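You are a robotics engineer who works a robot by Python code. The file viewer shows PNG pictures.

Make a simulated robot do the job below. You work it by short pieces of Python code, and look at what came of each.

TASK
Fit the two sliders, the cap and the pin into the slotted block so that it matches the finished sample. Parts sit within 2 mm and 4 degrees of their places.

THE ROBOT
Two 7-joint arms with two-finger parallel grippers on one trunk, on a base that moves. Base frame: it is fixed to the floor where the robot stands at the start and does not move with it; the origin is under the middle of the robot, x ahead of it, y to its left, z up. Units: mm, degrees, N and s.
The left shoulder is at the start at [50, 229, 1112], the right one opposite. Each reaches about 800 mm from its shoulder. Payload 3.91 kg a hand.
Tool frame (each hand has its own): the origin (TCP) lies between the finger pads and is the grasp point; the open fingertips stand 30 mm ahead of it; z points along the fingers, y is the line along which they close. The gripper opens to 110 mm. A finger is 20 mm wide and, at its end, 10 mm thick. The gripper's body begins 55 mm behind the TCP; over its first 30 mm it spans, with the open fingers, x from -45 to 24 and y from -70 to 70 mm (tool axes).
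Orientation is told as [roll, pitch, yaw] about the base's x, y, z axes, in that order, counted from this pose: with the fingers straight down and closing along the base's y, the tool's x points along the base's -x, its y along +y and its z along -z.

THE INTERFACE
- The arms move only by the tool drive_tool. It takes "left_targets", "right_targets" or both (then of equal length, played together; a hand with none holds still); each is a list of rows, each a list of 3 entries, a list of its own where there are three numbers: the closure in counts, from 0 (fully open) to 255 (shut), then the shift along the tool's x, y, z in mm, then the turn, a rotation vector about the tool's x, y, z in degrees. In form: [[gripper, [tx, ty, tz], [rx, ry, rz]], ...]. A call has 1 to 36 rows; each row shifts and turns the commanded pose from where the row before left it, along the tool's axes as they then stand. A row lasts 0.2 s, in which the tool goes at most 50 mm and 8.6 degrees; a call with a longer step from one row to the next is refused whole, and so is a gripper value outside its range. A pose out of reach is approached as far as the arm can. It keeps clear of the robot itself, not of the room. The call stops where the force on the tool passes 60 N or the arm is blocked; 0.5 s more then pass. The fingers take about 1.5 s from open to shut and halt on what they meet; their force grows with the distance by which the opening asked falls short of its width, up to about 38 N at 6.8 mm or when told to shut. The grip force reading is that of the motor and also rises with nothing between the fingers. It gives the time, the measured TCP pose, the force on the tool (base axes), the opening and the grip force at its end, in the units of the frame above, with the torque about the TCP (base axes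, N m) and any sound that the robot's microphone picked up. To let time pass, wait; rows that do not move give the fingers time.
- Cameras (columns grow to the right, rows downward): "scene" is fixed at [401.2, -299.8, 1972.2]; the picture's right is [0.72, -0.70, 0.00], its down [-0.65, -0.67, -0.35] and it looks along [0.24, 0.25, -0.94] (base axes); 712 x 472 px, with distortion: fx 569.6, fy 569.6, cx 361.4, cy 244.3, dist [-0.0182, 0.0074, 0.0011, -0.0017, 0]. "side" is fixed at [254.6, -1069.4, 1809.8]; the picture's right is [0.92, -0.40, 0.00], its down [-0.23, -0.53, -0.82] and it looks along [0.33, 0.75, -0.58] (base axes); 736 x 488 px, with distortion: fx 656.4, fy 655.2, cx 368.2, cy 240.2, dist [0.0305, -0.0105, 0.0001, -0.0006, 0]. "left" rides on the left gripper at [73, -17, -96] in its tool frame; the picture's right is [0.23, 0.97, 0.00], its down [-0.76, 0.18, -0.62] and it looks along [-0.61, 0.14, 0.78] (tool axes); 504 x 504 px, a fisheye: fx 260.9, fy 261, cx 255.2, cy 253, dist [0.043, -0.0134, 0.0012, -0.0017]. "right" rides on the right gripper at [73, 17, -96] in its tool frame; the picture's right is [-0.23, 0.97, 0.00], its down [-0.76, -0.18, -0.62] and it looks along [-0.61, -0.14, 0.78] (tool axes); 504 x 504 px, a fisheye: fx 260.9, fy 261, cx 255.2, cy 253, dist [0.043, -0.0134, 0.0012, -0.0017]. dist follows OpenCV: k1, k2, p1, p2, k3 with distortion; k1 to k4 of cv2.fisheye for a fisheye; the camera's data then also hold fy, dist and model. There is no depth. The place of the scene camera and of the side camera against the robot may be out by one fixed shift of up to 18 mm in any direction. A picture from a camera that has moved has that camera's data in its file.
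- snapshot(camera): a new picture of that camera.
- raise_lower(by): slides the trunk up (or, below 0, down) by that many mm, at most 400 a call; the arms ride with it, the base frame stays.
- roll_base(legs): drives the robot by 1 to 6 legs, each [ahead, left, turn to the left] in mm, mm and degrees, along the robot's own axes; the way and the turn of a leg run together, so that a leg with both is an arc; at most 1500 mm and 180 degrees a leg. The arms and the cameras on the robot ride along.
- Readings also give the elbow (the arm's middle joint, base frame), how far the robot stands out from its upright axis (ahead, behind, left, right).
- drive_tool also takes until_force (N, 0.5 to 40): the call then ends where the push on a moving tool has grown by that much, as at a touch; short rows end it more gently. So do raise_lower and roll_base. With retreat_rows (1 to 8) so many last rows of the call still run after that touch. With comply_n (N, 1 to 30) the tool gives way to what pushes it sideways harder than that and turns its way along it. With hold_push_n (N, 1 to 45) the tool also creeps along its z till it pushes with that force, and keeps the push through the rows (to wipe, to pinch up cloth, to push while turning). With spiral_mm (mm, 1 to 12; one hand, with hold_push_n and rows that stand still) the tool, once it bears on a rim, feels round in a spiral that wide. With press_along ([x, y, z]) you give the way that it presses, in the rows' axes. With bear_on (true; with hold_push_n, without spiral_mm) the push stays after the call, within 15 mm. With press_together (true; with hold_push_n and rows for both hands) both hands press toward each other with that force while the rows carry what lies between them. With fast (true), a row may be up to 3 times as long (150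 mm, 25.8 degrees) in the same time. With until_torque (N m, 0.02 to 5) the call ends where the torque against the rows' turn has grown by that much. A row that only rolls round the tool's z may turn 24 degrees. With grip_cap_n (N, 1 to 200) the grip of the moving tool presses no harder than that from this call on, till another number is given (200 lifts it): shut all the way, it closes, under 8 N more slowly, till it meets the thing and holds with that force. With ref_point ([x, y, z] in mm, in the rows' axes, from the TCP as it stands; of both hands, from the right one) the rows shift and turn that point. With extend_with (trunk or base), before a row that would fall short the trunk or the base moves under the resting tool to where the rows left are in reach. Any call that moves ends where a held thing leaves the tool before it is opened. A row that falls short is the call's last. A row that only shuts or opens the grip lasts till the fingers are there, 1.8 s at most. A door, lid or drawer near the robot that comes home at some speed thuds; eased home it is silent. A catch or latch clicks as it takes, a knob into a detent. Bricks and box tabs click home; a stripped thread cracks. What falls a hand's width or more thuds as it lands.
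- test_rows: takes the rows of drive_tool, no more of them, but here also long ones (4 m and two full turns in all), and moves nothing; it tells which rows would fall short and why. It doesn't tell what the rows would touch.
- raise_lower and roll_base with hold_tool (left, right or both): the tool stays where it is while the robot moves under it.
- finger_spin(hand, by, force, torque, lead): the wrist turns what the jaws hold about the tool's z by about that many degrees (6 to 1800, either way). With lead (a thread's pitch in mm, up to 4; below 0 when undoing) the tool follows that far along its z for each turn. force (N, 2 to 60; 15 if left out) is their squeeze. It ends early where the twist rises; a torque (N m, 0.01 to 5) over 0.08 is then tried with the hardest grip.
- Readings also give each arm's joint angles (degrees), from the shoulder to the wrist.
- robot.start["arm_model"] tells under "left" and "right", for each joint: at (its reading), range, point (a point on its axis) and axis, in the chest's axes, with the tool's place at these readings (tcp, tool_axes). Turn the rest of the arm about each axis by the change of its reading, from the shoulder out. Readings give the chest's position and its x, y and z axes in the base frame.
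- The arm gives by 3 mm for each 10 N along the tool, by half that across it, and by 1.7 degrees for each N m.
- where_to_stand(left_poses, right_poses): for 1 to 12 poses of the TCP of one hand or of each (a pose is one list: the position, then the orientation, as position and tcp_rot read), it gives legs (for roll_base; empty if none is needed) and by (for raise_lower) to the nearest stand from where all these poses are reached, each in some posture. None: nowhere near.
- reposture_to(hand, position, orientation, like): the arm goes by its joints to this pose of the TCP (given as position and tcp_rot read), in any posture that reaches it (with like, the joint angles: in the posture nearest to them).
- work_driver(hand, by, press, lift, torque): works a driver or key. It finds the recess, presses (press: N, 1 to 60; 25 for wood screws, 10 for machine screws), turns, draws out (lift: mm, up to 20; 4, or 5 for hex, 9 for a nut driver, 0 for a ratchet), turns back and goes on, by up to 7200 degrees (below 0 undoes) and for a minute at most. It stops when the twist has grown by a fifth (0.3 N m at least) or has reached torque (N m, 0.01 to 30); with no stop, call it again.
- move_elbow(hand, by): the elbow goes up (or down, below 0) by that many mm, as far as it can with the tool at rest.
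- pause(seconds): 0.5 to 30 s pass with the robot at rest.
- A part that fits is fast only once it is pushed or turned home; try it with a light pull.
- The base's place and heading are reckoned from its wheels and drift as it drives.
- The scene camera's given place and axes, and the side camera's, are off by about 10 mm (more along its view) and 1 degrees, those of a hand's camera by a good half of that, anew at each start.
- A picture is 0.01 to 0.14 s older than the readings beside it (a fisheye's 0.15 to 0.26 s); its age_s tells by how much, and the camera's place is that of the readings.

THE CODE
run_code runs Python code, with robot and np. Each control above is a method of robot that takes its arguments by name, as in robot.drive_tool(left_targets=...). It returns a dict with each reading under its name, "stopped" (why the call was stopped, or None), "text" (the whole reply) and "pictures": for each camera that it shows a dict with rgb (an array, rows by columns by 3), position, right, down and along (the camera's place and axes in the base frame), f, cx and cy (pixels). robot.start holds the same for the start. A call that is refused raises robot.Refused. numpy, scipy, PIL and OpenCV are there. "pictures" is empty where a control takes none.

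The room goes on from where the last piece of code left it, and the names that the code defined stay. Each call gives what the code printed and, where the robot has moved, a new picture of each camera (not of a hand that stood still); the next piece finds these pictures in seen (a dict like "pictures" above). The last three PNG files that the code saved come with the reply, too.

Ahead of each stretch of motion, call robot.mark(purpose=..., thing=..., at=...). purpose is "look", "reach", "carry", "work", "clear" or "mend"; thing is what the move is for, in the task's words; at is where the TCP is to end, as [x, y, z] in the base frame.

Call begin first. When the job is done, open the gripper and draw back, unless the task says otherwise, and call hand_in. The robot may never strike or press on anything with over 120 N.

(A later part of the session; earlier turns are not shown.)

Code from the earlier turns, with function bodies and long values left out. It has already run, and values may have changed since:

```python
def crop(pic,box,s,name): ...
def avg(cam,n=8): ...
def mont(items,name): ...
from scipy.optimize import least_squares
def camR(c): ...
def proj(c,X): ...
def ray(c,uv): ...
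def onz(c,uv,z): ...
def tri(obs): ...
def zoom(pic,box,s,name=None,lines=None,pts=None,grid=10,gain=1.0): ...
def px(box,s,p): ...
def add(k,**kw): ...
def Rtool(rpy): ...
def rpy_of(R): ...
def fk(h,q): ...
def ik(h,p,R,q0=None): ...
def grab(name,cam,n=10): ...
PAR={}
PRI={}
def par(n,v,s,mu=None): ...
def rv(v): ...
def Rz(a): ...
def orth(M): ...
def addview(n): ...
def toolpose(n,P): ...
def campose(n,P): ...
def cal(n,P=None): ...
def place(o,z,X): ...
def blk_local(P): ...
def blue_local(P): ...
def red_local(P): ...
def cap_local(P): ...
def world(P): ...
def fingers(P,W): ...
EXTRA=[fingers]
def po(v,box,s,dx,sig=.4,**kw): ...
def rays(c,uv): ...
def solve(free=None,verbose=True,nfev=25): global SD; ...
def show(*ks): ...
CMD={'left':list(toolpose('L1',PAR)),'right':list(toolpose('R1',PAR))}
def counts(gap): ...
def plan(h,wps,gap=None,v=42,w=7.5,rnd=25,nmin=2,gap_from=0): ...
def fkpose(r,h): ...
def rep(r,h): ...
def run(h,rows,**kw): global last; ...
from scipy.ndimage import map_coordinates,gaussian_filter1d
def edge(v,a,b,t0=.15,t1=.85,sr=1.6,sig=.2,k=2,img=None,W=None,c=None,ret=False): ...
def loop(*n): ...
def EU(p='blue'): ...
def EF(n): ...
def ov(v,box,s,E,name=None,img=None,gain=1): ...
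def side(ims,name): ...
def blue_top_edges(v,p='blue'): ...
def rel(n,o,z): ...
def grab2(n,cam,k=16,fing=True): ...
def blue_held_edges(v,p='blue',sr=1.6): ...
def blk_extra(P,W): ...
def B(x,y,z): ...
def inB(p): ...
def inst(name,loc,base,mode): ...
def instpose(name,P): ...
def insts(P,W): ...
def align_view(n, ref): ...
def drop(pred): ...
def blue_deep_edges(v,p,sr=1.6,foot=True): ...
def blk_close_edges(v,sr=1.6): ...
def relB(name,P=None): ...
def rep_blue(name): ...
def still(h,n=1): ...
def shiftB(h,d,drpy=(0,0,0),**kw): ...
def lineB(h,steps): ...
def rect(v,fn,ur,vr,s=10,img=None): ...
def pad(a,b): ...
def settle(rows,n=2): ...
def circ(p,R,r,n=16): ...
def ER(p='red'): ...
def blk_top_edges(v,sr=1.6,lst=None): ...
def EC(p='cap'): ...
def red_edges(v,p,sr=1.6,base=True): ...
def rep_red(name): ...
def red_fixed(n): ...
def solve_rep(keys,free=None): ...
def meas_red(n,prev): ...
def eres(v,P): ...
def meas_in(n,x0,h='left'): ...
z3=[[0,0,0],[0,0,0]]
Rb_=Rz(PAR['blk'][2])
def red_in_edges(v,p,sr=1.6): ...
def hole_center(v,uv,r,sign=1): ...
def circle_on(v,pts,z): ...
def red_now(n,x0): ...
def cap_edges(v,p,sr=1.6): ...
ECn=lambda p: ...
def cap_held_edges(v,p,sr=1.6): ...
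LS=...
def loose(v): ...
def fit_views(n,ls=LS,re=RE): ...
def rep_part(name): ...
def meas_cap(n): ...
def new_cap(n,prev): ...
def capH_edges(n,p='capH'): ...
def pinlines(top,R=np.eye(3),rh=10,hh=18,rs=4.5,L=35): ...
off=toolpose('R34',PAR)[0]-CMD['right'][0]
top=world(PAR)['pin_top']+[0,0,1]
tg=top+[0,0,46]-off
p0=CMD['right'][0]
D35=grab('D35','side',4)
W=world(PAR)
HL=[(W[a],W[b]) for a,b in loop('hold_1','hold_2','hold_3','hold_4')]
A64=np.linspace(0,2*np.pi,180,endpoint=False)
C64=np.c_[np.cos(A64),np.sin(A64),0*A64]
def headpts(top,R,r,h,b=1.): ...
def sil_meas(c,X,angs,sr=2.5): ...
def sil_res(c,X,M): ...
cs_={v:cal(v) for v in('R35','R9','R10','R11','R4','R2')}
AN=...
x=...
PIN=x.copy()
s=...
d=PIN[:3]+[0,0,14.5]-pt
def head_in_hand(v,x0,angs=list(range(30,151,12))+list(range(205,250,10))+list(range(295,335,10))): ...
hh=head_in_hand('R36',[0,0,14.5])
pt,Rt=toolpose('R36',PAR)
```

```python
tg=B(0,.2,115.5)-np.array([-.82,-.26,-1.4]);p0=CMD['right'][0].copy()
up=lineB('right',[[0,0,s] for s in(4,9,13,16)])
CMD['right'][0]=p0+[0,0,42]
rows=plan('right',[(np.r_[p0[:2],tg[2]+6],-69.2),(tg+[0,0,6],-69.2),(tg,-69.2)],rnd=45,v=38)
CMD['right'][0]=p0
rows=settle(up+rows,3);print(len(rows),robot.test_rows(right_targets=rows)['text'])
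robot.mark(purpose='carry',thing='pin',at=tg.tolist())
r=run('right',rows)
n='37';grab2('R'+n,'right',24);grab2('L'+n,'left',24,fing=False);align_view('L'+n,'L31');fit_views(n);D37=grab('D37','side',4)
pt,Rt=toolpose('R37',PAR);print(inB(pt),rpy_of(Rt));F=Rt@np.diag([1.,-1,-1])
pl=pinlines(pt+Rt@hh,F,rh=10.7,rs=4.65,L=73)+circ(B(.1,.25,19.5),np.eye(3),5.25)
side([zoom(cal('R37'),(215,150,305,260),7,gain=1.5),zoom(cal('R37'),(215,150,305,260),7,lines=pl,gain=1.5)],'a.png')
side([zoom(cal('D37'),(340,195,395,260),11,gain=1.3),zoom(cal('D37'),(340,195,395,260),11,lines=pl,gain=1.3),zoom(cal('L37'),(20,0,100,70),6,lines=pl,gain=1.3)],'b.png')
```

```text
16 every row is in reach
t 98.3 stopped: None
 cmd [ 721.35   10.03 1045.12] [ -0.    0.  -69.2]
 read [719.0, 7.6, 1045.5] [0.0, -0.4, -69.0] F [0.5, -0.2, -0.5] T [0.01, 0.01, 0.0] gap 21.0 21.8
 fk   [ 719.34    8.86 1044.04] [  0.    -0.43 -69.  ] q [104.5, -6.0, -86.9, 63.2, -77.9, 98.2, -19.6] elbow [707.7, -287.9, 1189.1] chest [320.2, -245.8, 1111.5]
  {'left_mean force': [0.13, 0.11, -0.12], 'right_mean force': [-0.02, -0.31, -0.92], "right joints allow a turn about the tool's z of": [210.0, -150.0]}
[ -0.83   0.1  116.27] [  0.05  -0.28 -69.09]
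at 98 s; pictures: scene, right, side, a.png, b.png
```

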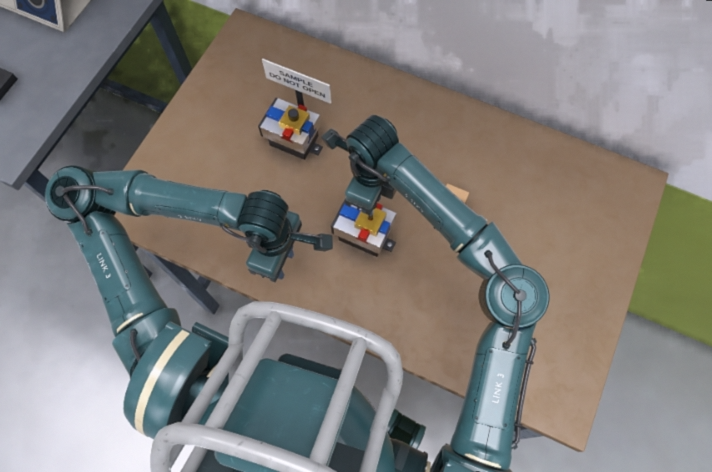

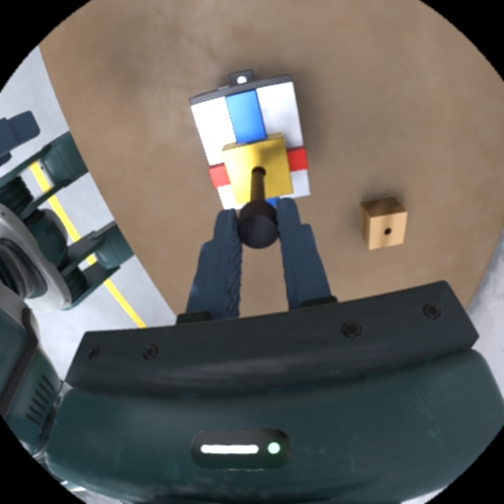

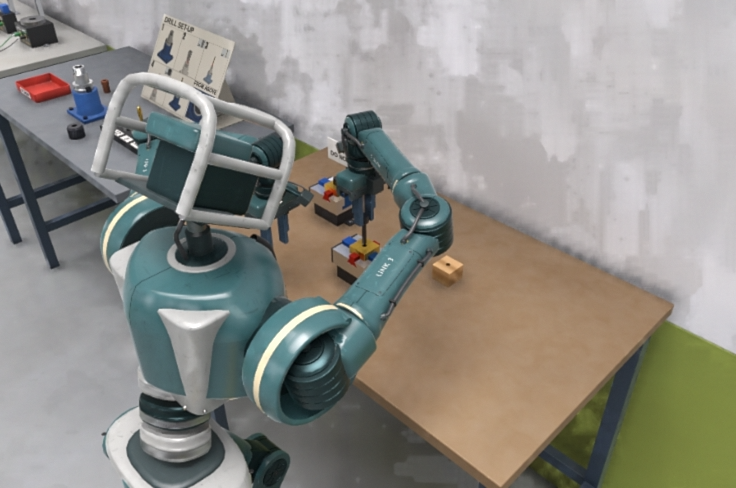

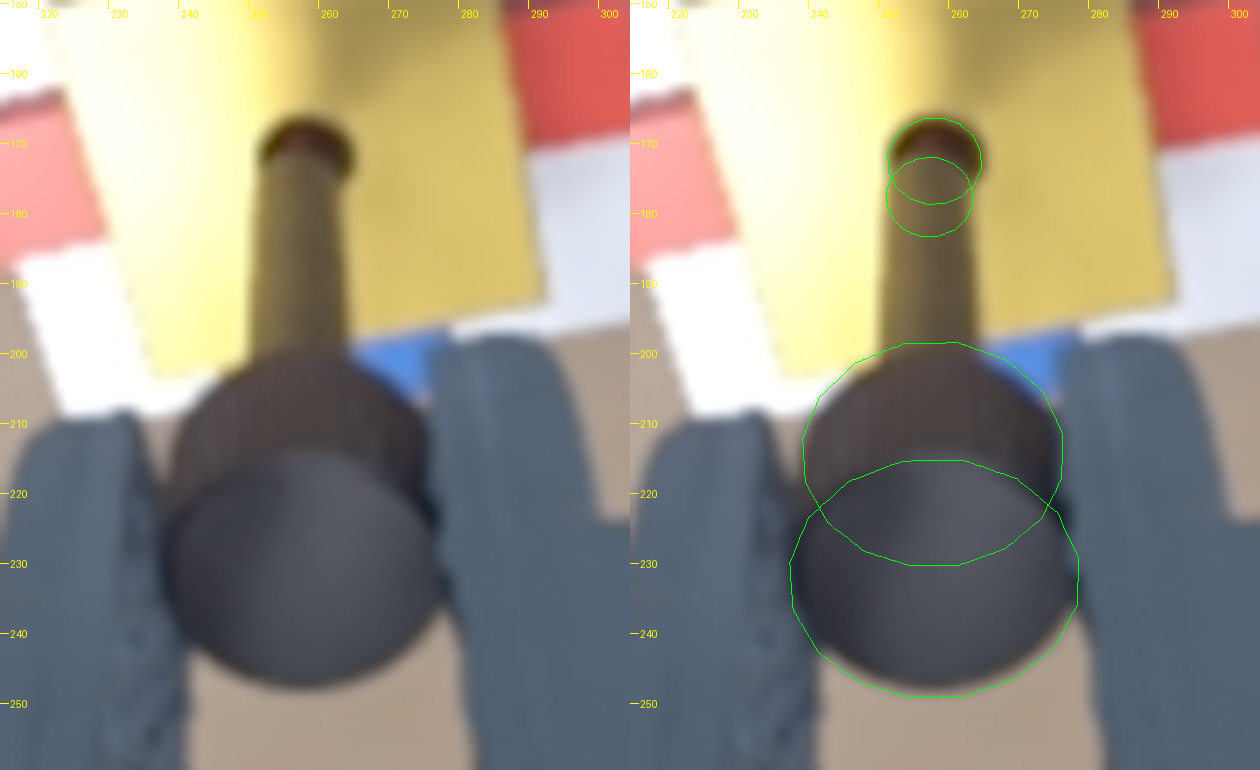

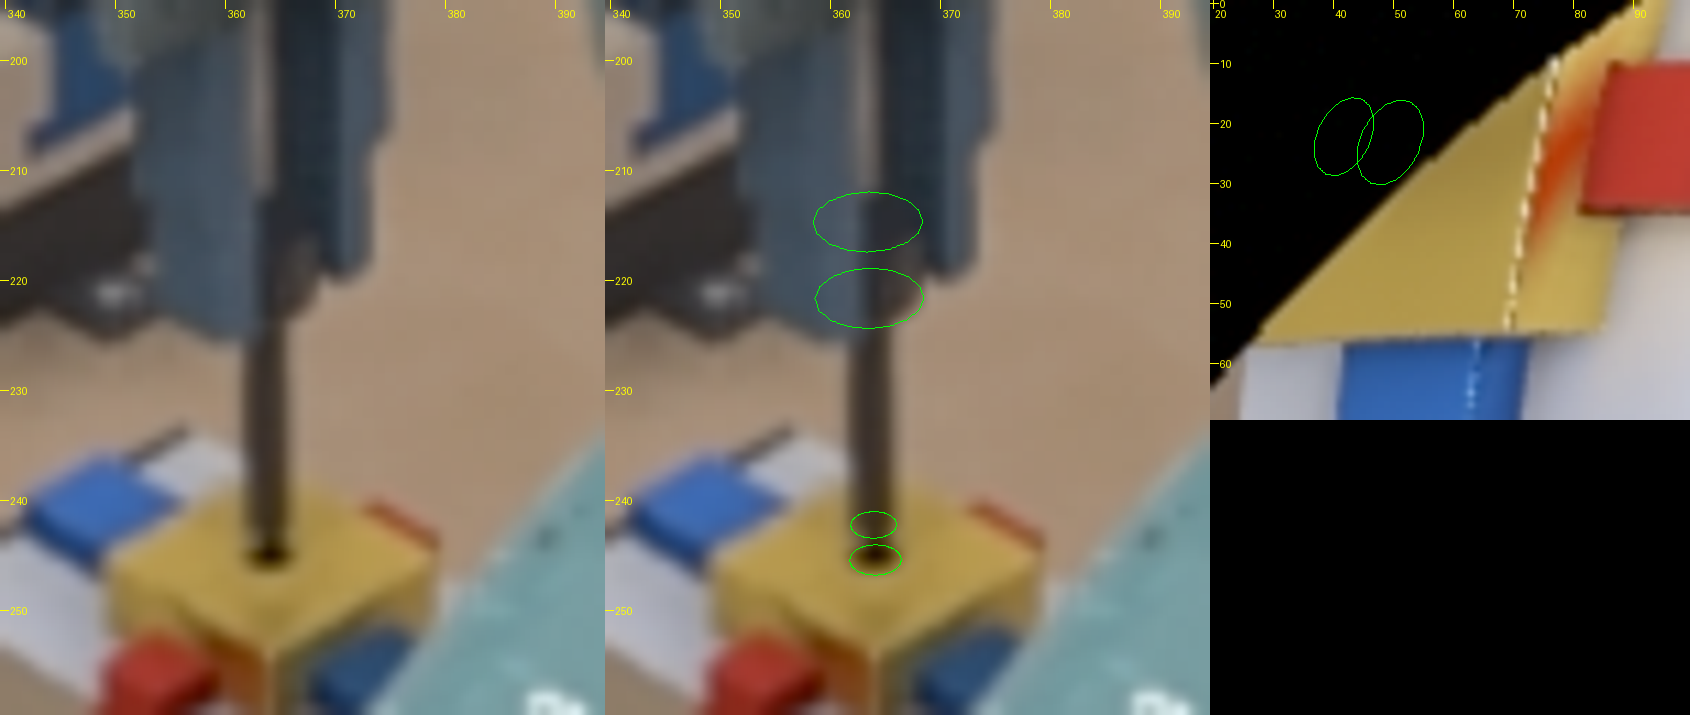

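```python
def lat(v,P0,img=None,w=8):
    c=cal(v);d=P0-c['position'];t_=np.cross(d,[0,0,1]);t_/=np.linalg.norm(t_);s=np.arange(-w,w,.05);q=proj(c,P0+s[:,None]*t_)
    im=(c['rgb'] if img is None else img).astype(float)@[.3,.59,.11];pr=map_coordinates(im,[q[:,1],q[:,0]],order=3);g=gaussian_filter1d(pr,6,order=1)
    a=s[np.argmin(np.where(s<-2,g,0))];b=s[np.argmax(np.where(s>2,g,0))];return (a+b)/2,b-a,(Rb_.T@t_)[:2]
def pin_off(n,zs):
    H=[.1,.25];h0=lat('D'+n,B(*H,19.8),img=D35['rgb'])[0];print('side hole offset',round(h0,2))
    for z in zs:
        a=[lat('R'+n,B(*H,z+k)) for k in(-2,0,2)];b=[lat('D'+n,B(*H,z+k)) for k in(-3,0,3)]
        ma=np.mean([q[0] for q in a]);mb=np.mean([q[0] for q in b]);print(z,round(ma,2),round(a[1][1],1),round(mb,2),round(b[1][1],1),np.linalg.solve([a[0][2],b[0][2]],[ma,mb-h0]))
pin_off('37',(36,42,48,55,60));print(lat('R37',B(.1,2.8,19.5))[:2])
hh=head_in_hand('R37',hh,list(range(30,151,12)));print(inB(pt+Rt@hh),inB(pt+Rt@(hh+[0,0,75.5])))
```

```text
side hole offset -0.35
36 0.92 9.4 -0.7 9.0 [-1.05 -0.57]
42 0.84 9.4 -0.67 8.9 [-0.96 -0.53]
48 0.83 9.4 -0.73 9.1 [-0.93 -0.4 ]
55 0.92 9.4 -0.68 9.0 [-1.06 -0.61]
60 0.92 9.3 -0.67 9.0 [-1.06 -0.63]
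(np.float64(-0.6750000000000265), np.float64(10.049999999999963))
head in hand [0.41 0.04] 0.17623444701559263
[ -0.77   0.44 101.76] [-0.71  0.07 26.26]
at 98 s; pictures: none, as the robot has not moved
```

```python
robot.mark(purpose='carry',thing='pin',at=B(.1,.25,52).tolist())
r=run('right',settle(lineB('right',[[.4,.2,-2.2],[.35,.15,-2]]),3))
def pin_views(n):
    grab2('R'+n,'right',20);grab2('L'+n,'left',12,fing=False);align_view('L'+n,'L31');fit_views(n);grab('D'+n,'side',3)
    pt,Rt=toolpose('R'+n,PAR);print('head top',inB(pt+Rt@hh),'tip',inB(pt+Rt@(hh+[0,0,75.5])))
pin_views('38');pin_off('38',(33,39,45,52))
```

```text
t 99.4 stopped: None
 cmd [ 721.92   10.63 1040.92] [ -0.    0.  -69.2]
 read [721.1, 8.6, 1039.8] [0.0, -0.4, -69.0] F [-0.6, 0.4, -1.3] T [0.01, 0.0, -0.01] gap 21.0 21.7
 fk   [ 720.      9.59 1040.2 ] [ -0.05  -0.32 -68.97] q [104.1, -6.0, -87.1, 63.2, -78.1, 97.8, -19.7] elbow [710.2, -285.6, 1190.8] chest [320.2, -245.8, 1111.5]
  {'left_mean force': [0.18, -0.09, -0.37], 'right_mean force': [-0.29, -0.06, -0.89], "right joints allow a turn about the tool's z of": [210.0, -150.0]}
head top [ 0.17  0.84 97.15] tip [ 0.15  0.46 21.65]
side hole offset -0.35
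33 0.13 9.6 -0.0 9.6 [-0.31 -0.82]
39 0.04 9.5 -0.04 9.5 [-0.17 -0.62]
45 0.11 9.6 -0.14 9.7 [-0.22 -0.52]
52 0.13 9.4 -0.16 9.6 [-0.25 -0.53]
at 99 s; pictures: scene, right, side
```

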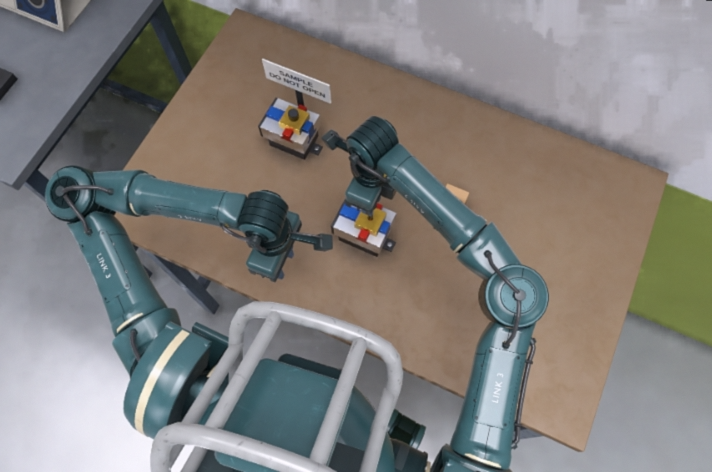

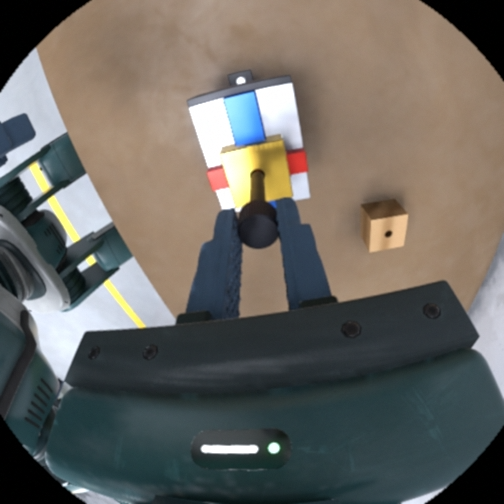

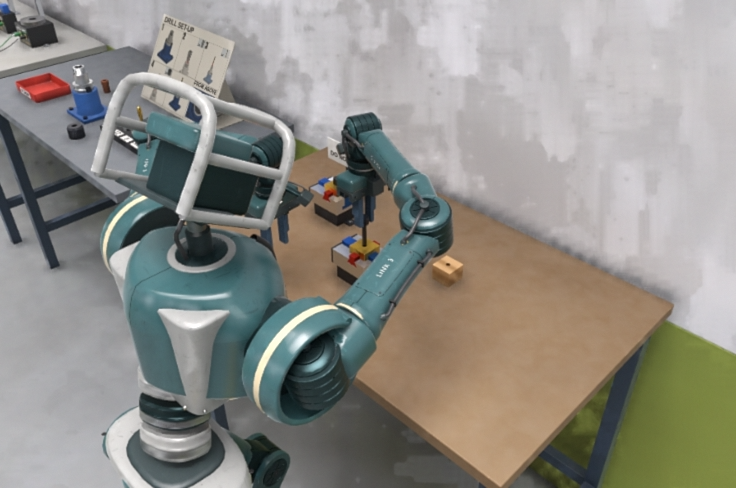

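```python
robot.mark(purpose='work',thing='pin',at=B(.1,.25,51.5).tolist())
Rk=CMD['right'][1];st=(1.5,1.5,2,3,3,3,4,5,5,4,3,4,5,4,3,3,3,2,1.5,1.5,1.5);print(sum(st))
r=run('right',settle(lineB('right',[[0,0,-s] for s in st]),1),until_force=5);CMD['right'][1]=Rk
pin_views('39');h2=head_in_hand('R39',hh,list(range(30,151,12)))
side([zoom(cal('R39'),(180,140,340,280),5,gain=1.3),zoom(cal('D39'),(325,215,400,295),9,gain=1.3)],'a.png')
```

```text
63.5
t 104.1 stopped: stopped in row 21 (right hand): the force on the tool changed by as much as was asked; the commanded pose now lies on the row's line, as far along as the tool got
 cmd [721.5   9.4 981.4] [  0.   -0.4 -69. ]
 read [721.5, 9.4, 981.4] [0.0, -0.4, -69.0] F [0.2, 0.2, -0.1] T [0.02, 0.02, 0.0] gap 21.0 21.9
 fk   [719.74   9.94 980.68] [ -0.08  -0.37 -68.91] q [98.6, -5.0, -90.7, 66.9, -81.6, 92.4, -18.1] elbow [716.1, -290.8, 1159.5] chest [320.1, -245.8, 1111.5]
  {"right joints allow a turn about the tool's z of": [190.0, -150.0], 'stopped in row 21 (right hand)': "the force on the tool changed by as much as was asked; the commanded pose now lies on the row's line, as far along as the tool got"}
head top [ 0.25  0.87 38.87] tip [  0.18   0.52 -36.63]
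head in hand [0.37 0.06] 0.19102381054207204
at 104 s; pictures: scene, right, side, a.png
```

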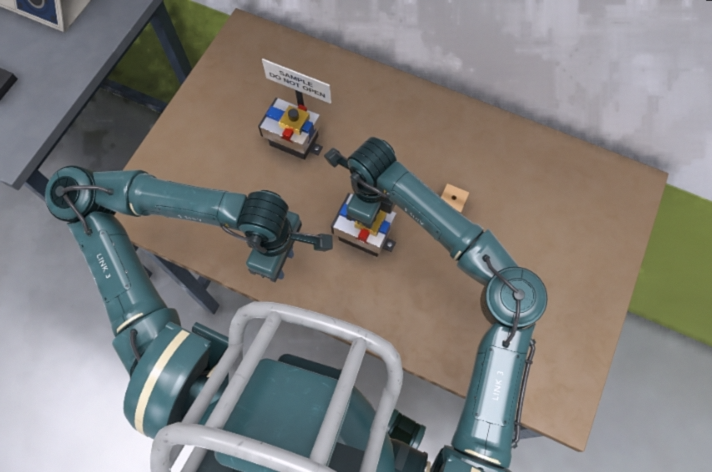

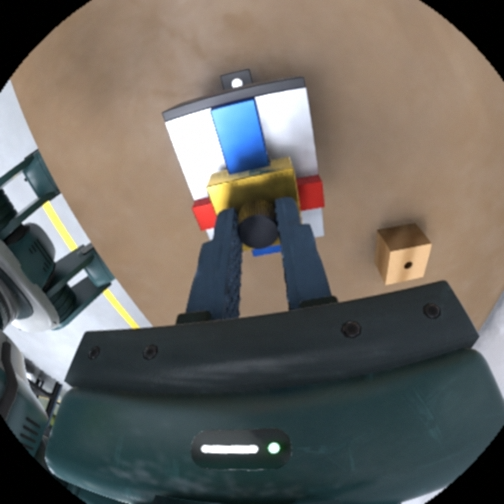

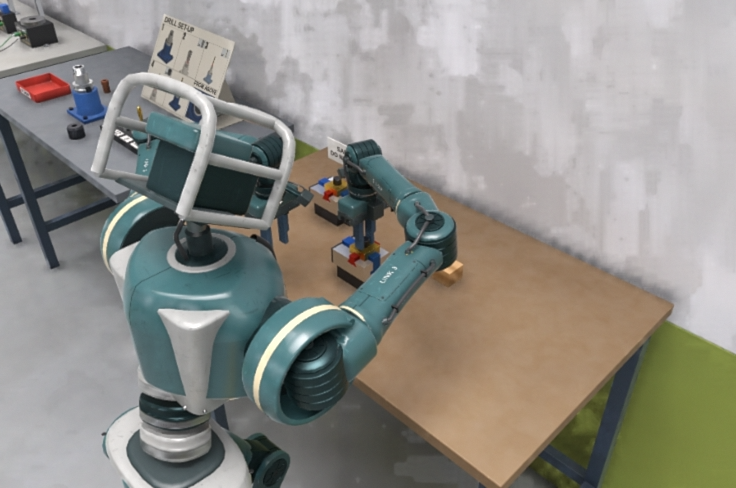

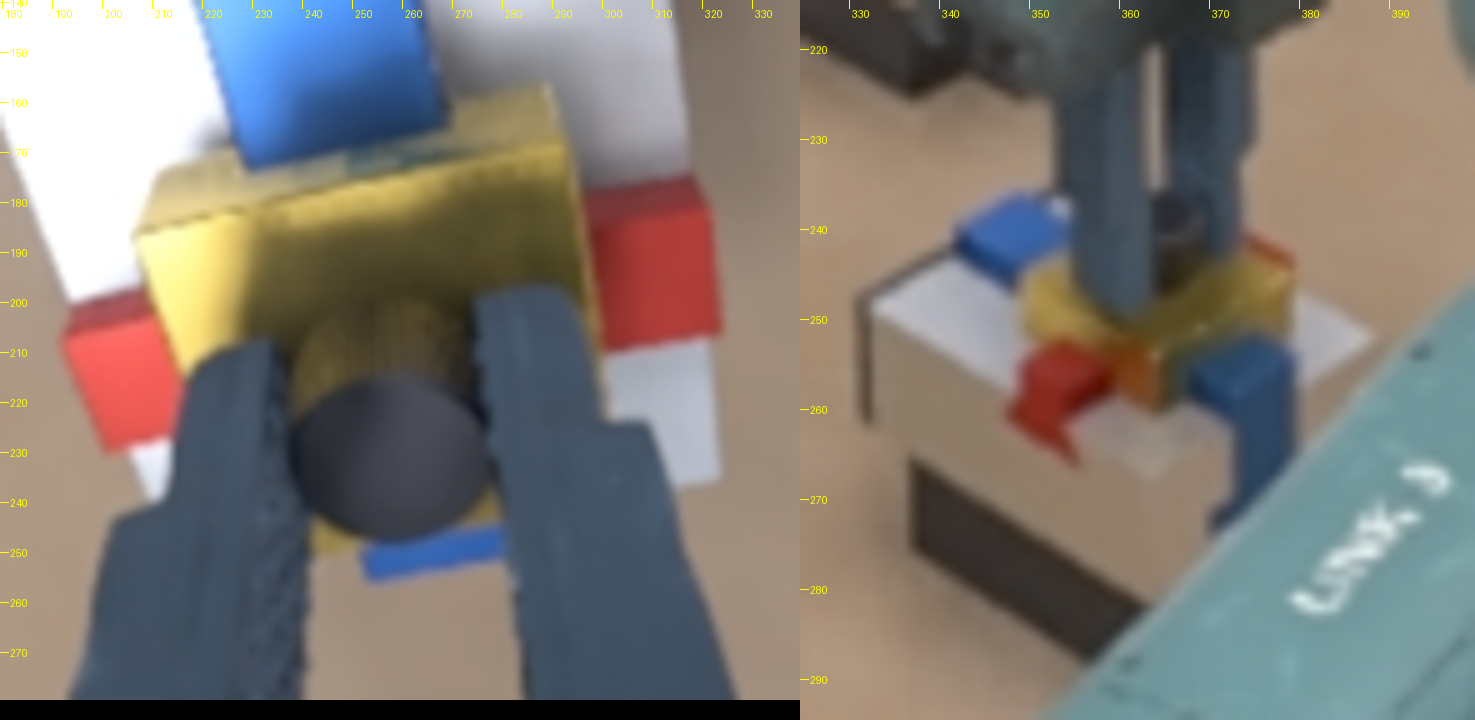

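```python
robot.mark(purpose='work',thing='pin',at=B(.1,.25,51.5).tolist())
r=run('right',still('right',5),hold_push_n=12)
print([l for l in r['text'].split('\n') if 'sound' in l or 'click' in l])
pin_views('40');h2=head_in_hand('R40',hh,list(range(30,151,12)))
# the sample, for comparison
W=world(PAR);a_,b_=W['smp_near_stop'],W['smp_near_open'];ys=np.degrees(np.arctan2(*(a_-b_)[1::-1]))-90
o=b_-Rz(ys)@[-40.1,-38.15,0];SM=np.array([o[0],o[1],ys])
def model_lines(o,capz=1.0,pinz=38.3):
    W=world(PAR);zb=B(0,0,0)[2];T=lambda p:place(o,zb,inB(p))
    L=[(T(W[a]),T(W[b])) for a,b in loop('blk_near_stop','blk_near_open','blk_far_open','blk_far_stop')+loop(*['capH_'+i for i in '1234'])+ER('redI')[:4]+EU('blueH')[:8]+[('blk_ped','blk_ped2'),('blk_ped','blk_ped3')]]
    return L+circ(place(o,zb,[0,0,pinz]),np.eye(3),10.5)
side([zoom(cal('D0'),(302,165,367,230),11,lines=model_lines(SM)),zoom(cal('S0'),(252,90,332,165),9,lines=model_lines(SM))],'a.png')
```

```text
t 105.3 stopped: None
 cmd [721.5   9.4 981.4] [ -0.    0.  -69.2]
 read [721.5, 9.3, 981.3] [0.0, -0.1, -69.0] F [-0.3, 1.3, 9.3] T [-0.08, 0.06, -0.03] gap 21.0 22.2
 fk   [719.96   8.31 982.06] [  0.12  -0.21 -68.91] q [98.6, -4.8, -90.7, 67.1, -81.7, 92.2, -18.1] elbow [716.6, -292.3, 1157.4] chest [319.4, -247.2, 1112.5]
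  {'left_mean force': [-0.1, -0.03, -0.12], 'right_mean force': [-0.3, 1.4, 9.36], "right joints allow a turn about the tool's z of": [190.0, -150.0]}
[]
head top [ 0.08  0.8  38.83] tip [  0.34   0.62 -36.67]
head in hand [0.37 0.06] 0.19968217953136916
at 105 s; pictures: scene, side, a.png
```

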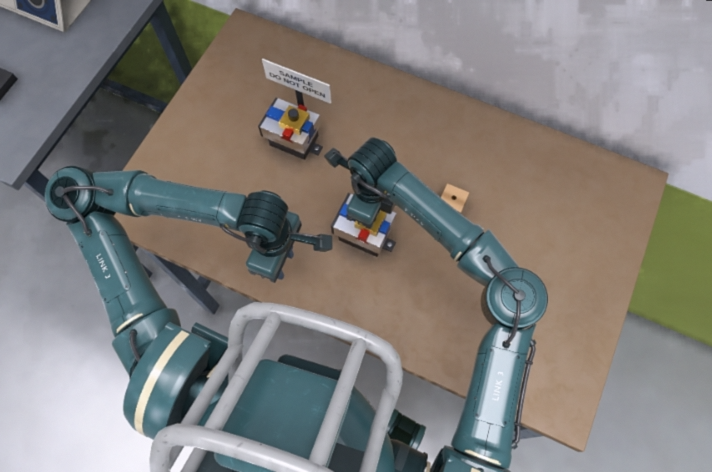

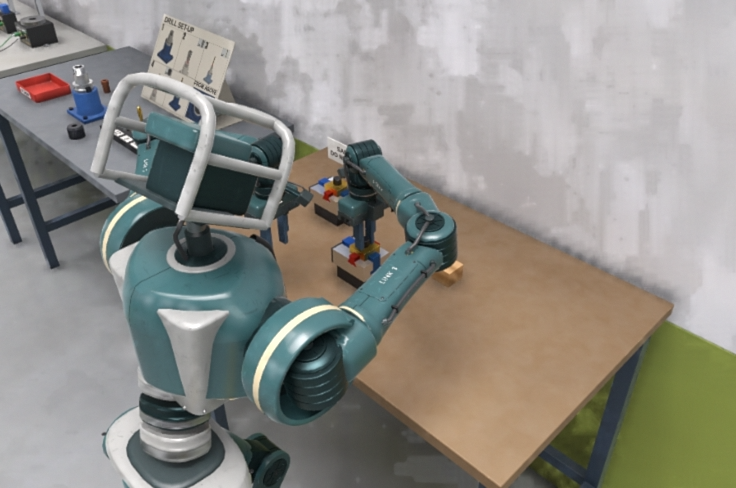

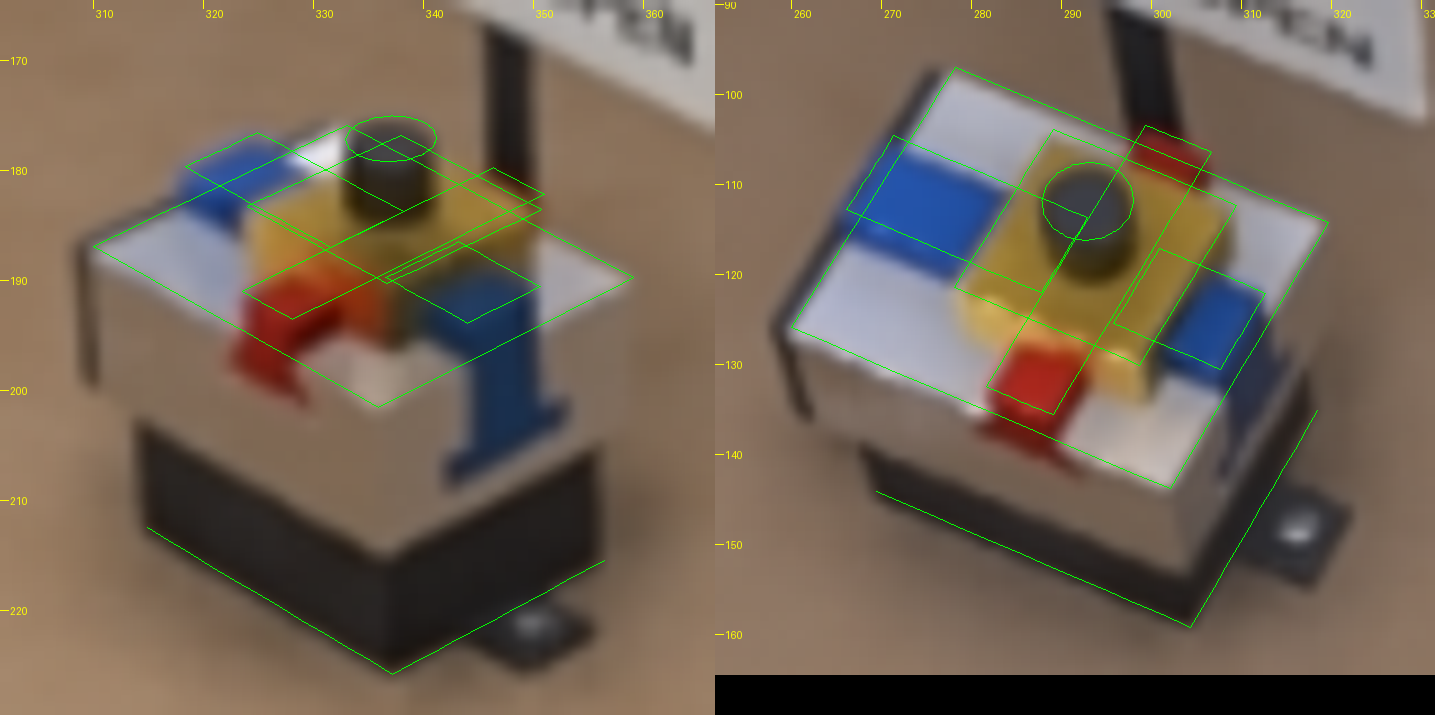

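```python
tg=B(-30,-160,140)
robot.mark(purpose='clear',thing='pin',at=tg.tolist())
go=counts(46)
r=run('right',[[255,[0,0,-2],[0,0,0]],[go,*z3]])
assert r['right_finger_gap']>40
CMD['right'][0]=np.array(r['right_position']);p0=CMD['right'][0]
rows=settle(plan('right',[(p0+[0,0,55],-69.2),(tg,-5)],rnd=25),1)
r=run('right',rows)
R41=grab2('R41','right',20);loose('R41');S41=grab('S41','scene',4);D41=grab('D41','side',4);L41=grab2('L41','left',16,fing=False);align_view('L41','L31')
uv=proj(cal('R41'),B(0,10,0))[0].astype(int);box=(uv[0]-75,uv[1]-75,uv[0]+75,uv[1]+75)
side([zoom(cal('R41'),box,6),zoom(cal('R41'),box,6,lines=model_lines(PAR['blk']))],'a.png')
side([zoom(cal('D41'),(322,225,397,300),10,lines=model_lines(PAR['blk'])),zoom(cal('S41'),(322,185,402,265),9,lines=model_lines(PAR['blk']))],'b.png')
mont([(S41,(245,85,410,265),4),(D41,(300,165,400,300),6)],'c.png')
```

```text
t 106.2 stopped: None
 cmd [721.5   9.4 983.4] [ -0.    0.  -69.2]
 read [723.1, 8.2, 980.2] [0.0, -0.1, -69.0] F [1.1, 1.0, 4.2] T [-0.03, 0.08, 0.01] gap 46.0 0.0
 fk   [721.5    7.72 980.04] [  0.05  -0.13 -69.03] q [98.4, -4.6, -90.8, 67.2, -81.8, 92.0, -18.1] elbow [713.9, -295.5, 1155.2] chest [319.9, -247.1, 1112.6]
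  {"right joints allow a turn about the tool's z of": [190.0, -150.0]}
t 108.9 stopped: None
 cmd [ 750.71 -150.39 1068.22] [ 0.  0. -5.]
 read [751.5, -148.3, 1066.0] [0.1, -0.3, -4.8] F [-0.1, 0.1, 0.3] T [0.0, 0.01, 0.02] gap 46.0 0.1
 fk   [ 748.98 -149.79 1066.5 ] [ 0.01 -0.2  -4.79] q [105.5, 24.0, -83.5, 94.5, -74.8, 101.4, -81.4] elbow [748.0, -442.8, 1191.4] chest [319.9, -247.1, 1112.1]
  {"right joints allow a turn about the tool's z of": [280.0, -90.0]}
at 109 s; pictures: scene, right, side, a.png, b.png, c.png
```

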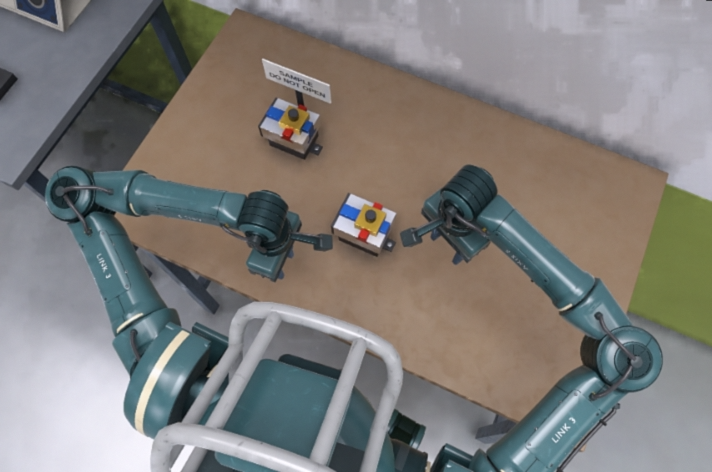

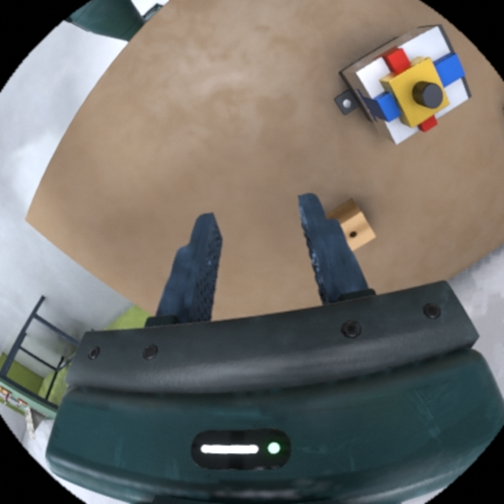

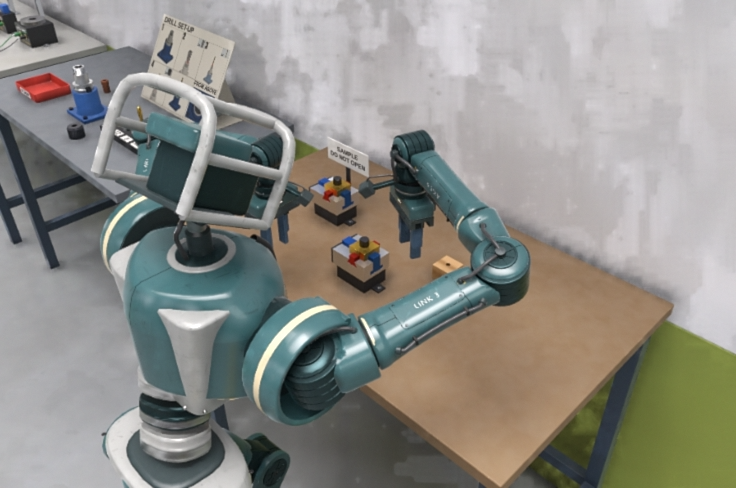

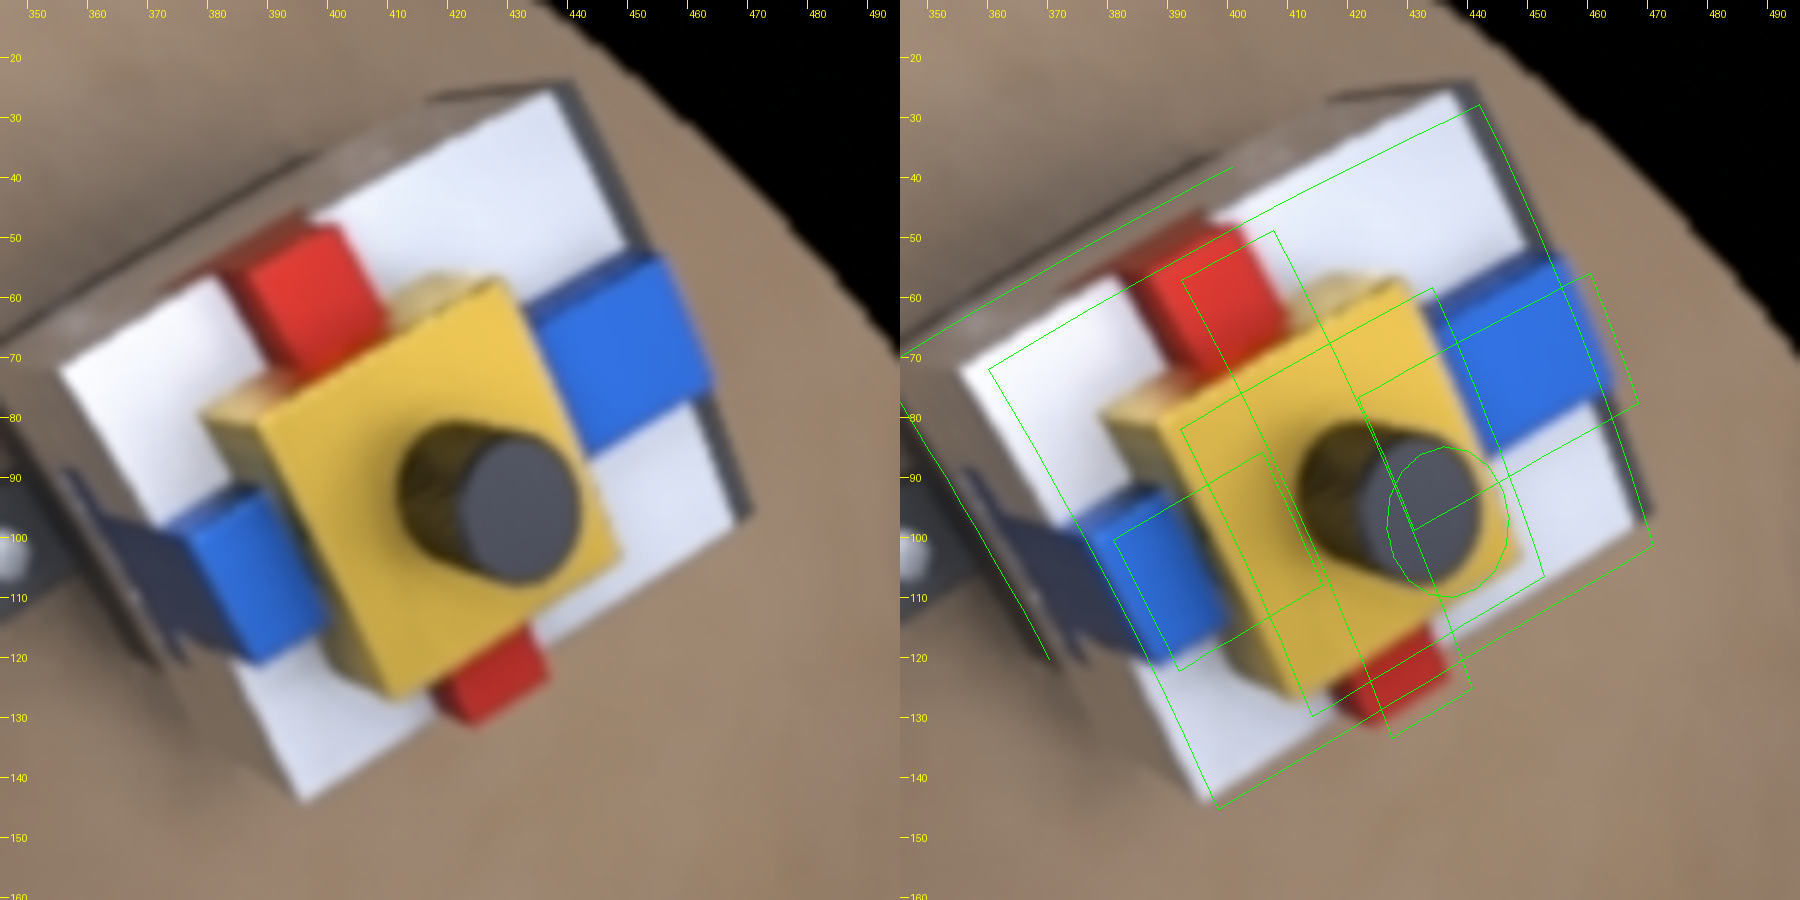

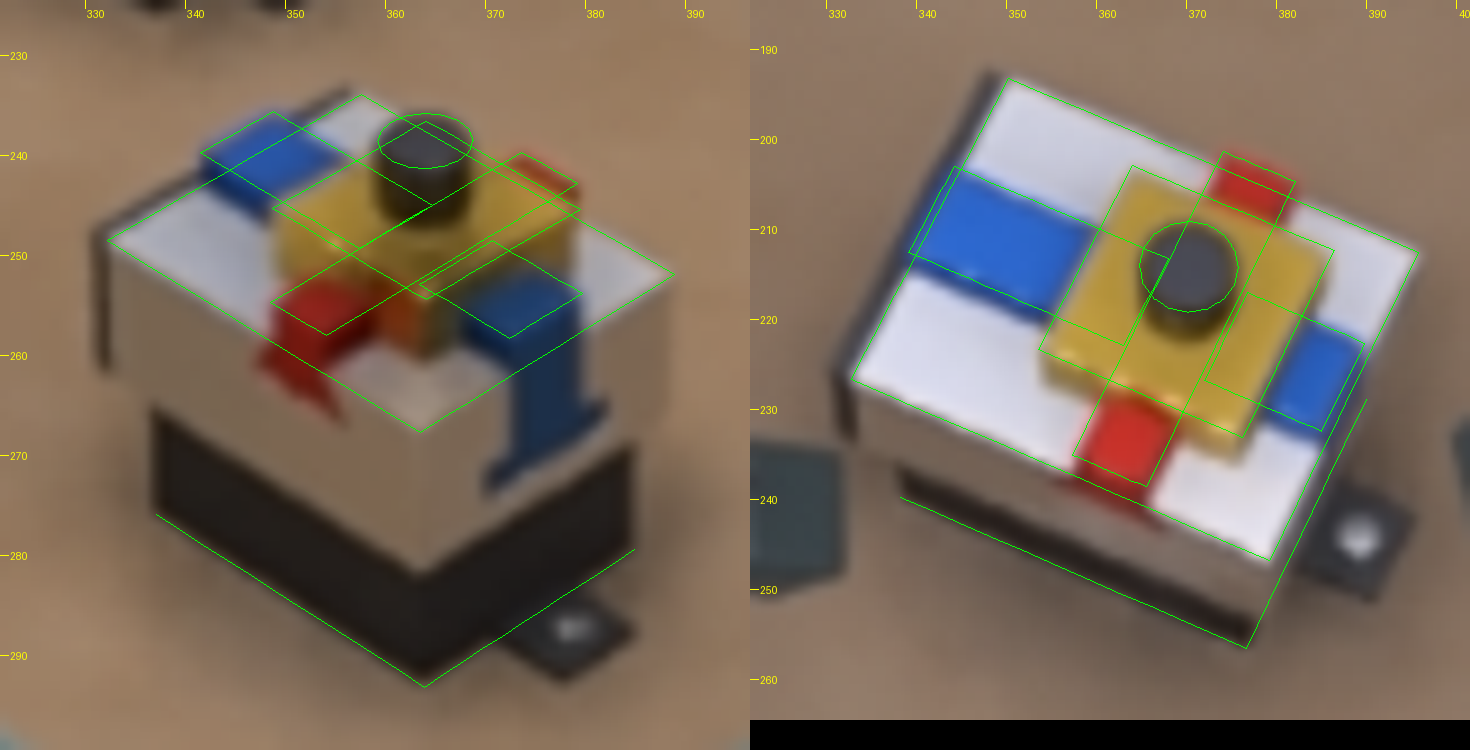

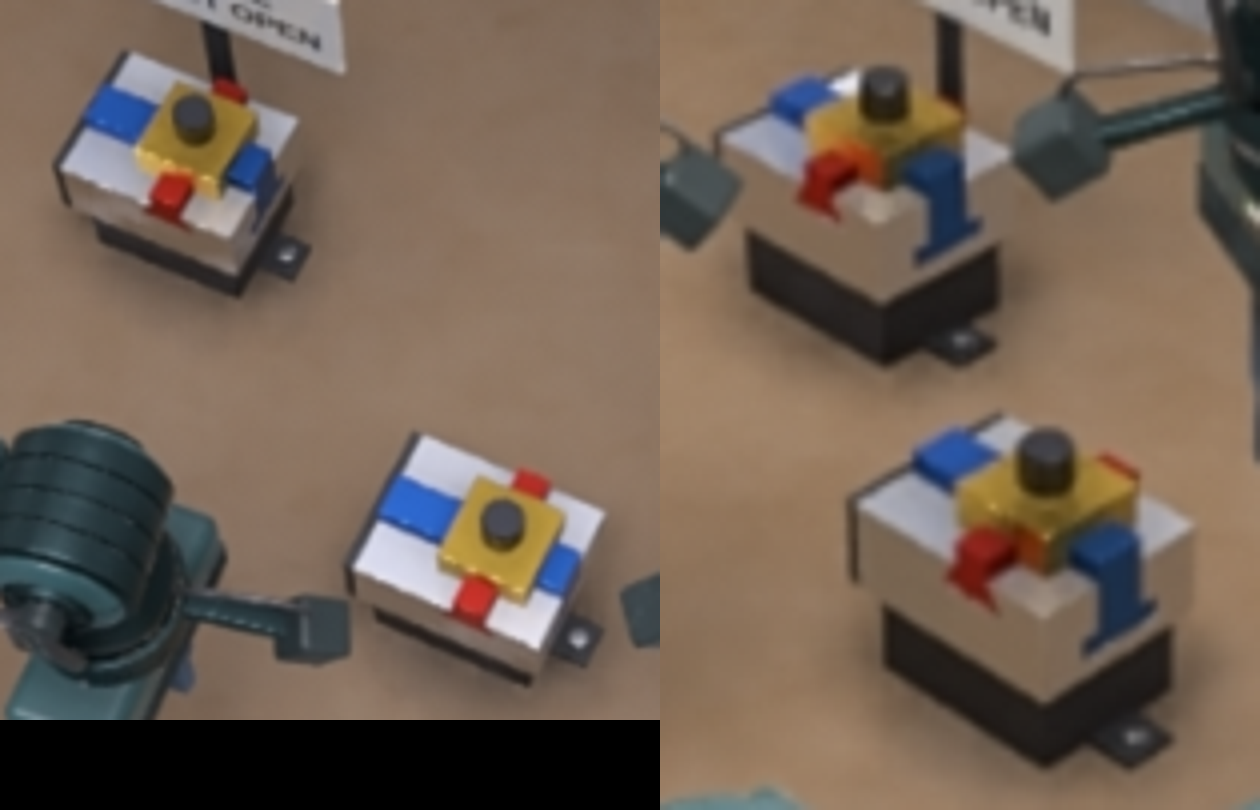

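```python
PRI['v_R41']=(PRI['v_R41'][0],np.array([4,4,3,.15,.15,2]))
po('R41',box,6,0,sig=.6,blk_near_open=(57,370),blk_near_stop=(552,89),blk_far_open=(303,804),blk_far_stop=(737,524));solve(['v_R41'],False)
blk_top_edges('R41',1.6,[('near_open','near_g2',.15,.85,2),('near_g1','near_stop',.1,.9,3),('near_stop','ni_stop',.1,.8,2),('far_stop','fi_stop',.1,.6,2),('far_stop','far_g1',.1,.8,3),('far_open','far_g2',.1,.8,2),('far_open','fi_open',.1,.8,2),('near_open','ni_open',.1,.8,2)])
loose('L41');blk_top_edges('L41',3.5,LS);solve(['v_R41','v_L41'],False);blk_top_edges('L41',1.6,LS)
par('capF',PAR['capH'],[1.5,1.5,2,1,1,2]);inst('capF',cap_local,'cap','blk');par('redF',[0,0,-11.8,0,0,0],[2,.5,.4,.2,.2,.5]);inst('redF',red_local,'red','blk');par('blueF',[0,0,-31.8,0,0,90],[.5,2,.4,.2,.2,.5]);inst('blueF',blue_local,'blue','blk')
for a,b in(('1','2'),('2','3')):edge('R41','capF_'+a,'capF_'+b,k=3)
edge('R41','capF_4','capF_1',.2,.6);edge('L41','capF_4','capF_1',.1,.8,k=3,sr=2.5,sig=.3);edge('L41','capF_b4','capF_n4',.2,.8,sr=2.5,sig=.3)
edge('R41','redF_tnr','redF_tfr');edge('L41','redF_bl','redF_bfl',.2,.8,sig=.3);edge('R41','blueF_t_near_l','blueF_t_near_r');edge('R41','blueF_t_far_l','blueF_t_far_r');edge('R41','blueF_t_near_l','blueF_t_n1_l',.1,.5)
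solve(['v_R41','v_L41','capF','redF','blueF'],False);show('capF','redF','blueF')
def pin_h(o,views):
    x=np.array([0,0,38.]);zb=B(0,0,0)[2];f=lambda x:headpts(place(o,zb,x),np.eye(3),*PIN[3:]);cs={v:cal(v) for v in views}
    for it in range(2):
        M={v:sil_meas(c,f(x),range(0,360,15),sr=2) for v,c in cs.items()};x=least_squares(lambda x:np.concatenate([sil_res(cs[v],f(x),M[v]) for v in M]+[x[:2]*.8]),x,loss='soft_l1',f_scale=.3).x
    return x
print('pin head top, built:',pin_h(PAR['blk'],['R41','S41','D41']),pin_h(PAR['blk'],['S41','D41']))
par('smpB',[*SM,0],[3,3,1,1.5])
def smp_extra(P,W):
    d=blk_local(P);W.update(zip(['s'+k for k in d],place(P['smpB'],P['tz'][0]+P['blkd'][5]+P['smpB'][3],list(d.values()))))
EXTRA.append(smp_extra)
for v,l in(('S0',[('near_stop','near_g1'),('near_stop','ni_stop'),('far_stop','fi_stop'),('far_open','far_g2'),('near_open','near_g2'),('near_open','ni_open'),('far_open','fi_open'),('ped','ped2')]),('D0',[('near_stop','near_g1'),('near_stop','ni_stop'),('ped','ped2'),('far_open','fi_open')])):
    for a,b in l:edge(v,'sblk_'+a,'sblk_'+b,.15,.7,sig=.3)
edge('D0','sblk_ped','sblk_ped3',.08,.3,k=1,sig=.3);solve(['smpB'],False)
print('pin head top, sample:',pin_h(PAR['smpB'],['S0','D0'])-[0,0,PAR['smpB'][3]])
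```

```text
capF [-0.61  0.19  1.74  0.76  0.46 90.67] +- [0.33 0.29 0.53 0.85 0.49 0.48]
redF [  0.3    0.   -11.79  -0.     0.01   0.02] +- [0.28 0.5  0.4  0.2  0.19 0.48]
blueF [  0.03  -0.03 -31.63   0.    -0.09  90.02] +- [0.34 0.27 0.35 0.2  0.17 0.39]
pin head top, built: [-0.12  0.15 38.35] [-0.17  0.13 38.45]
pin head top, sample: [ 0.29 -0.11 38.43]
at 109 s; pictures: none, as the robot has not moved
```

Request:
hand_in()

```text
Handed in.
```

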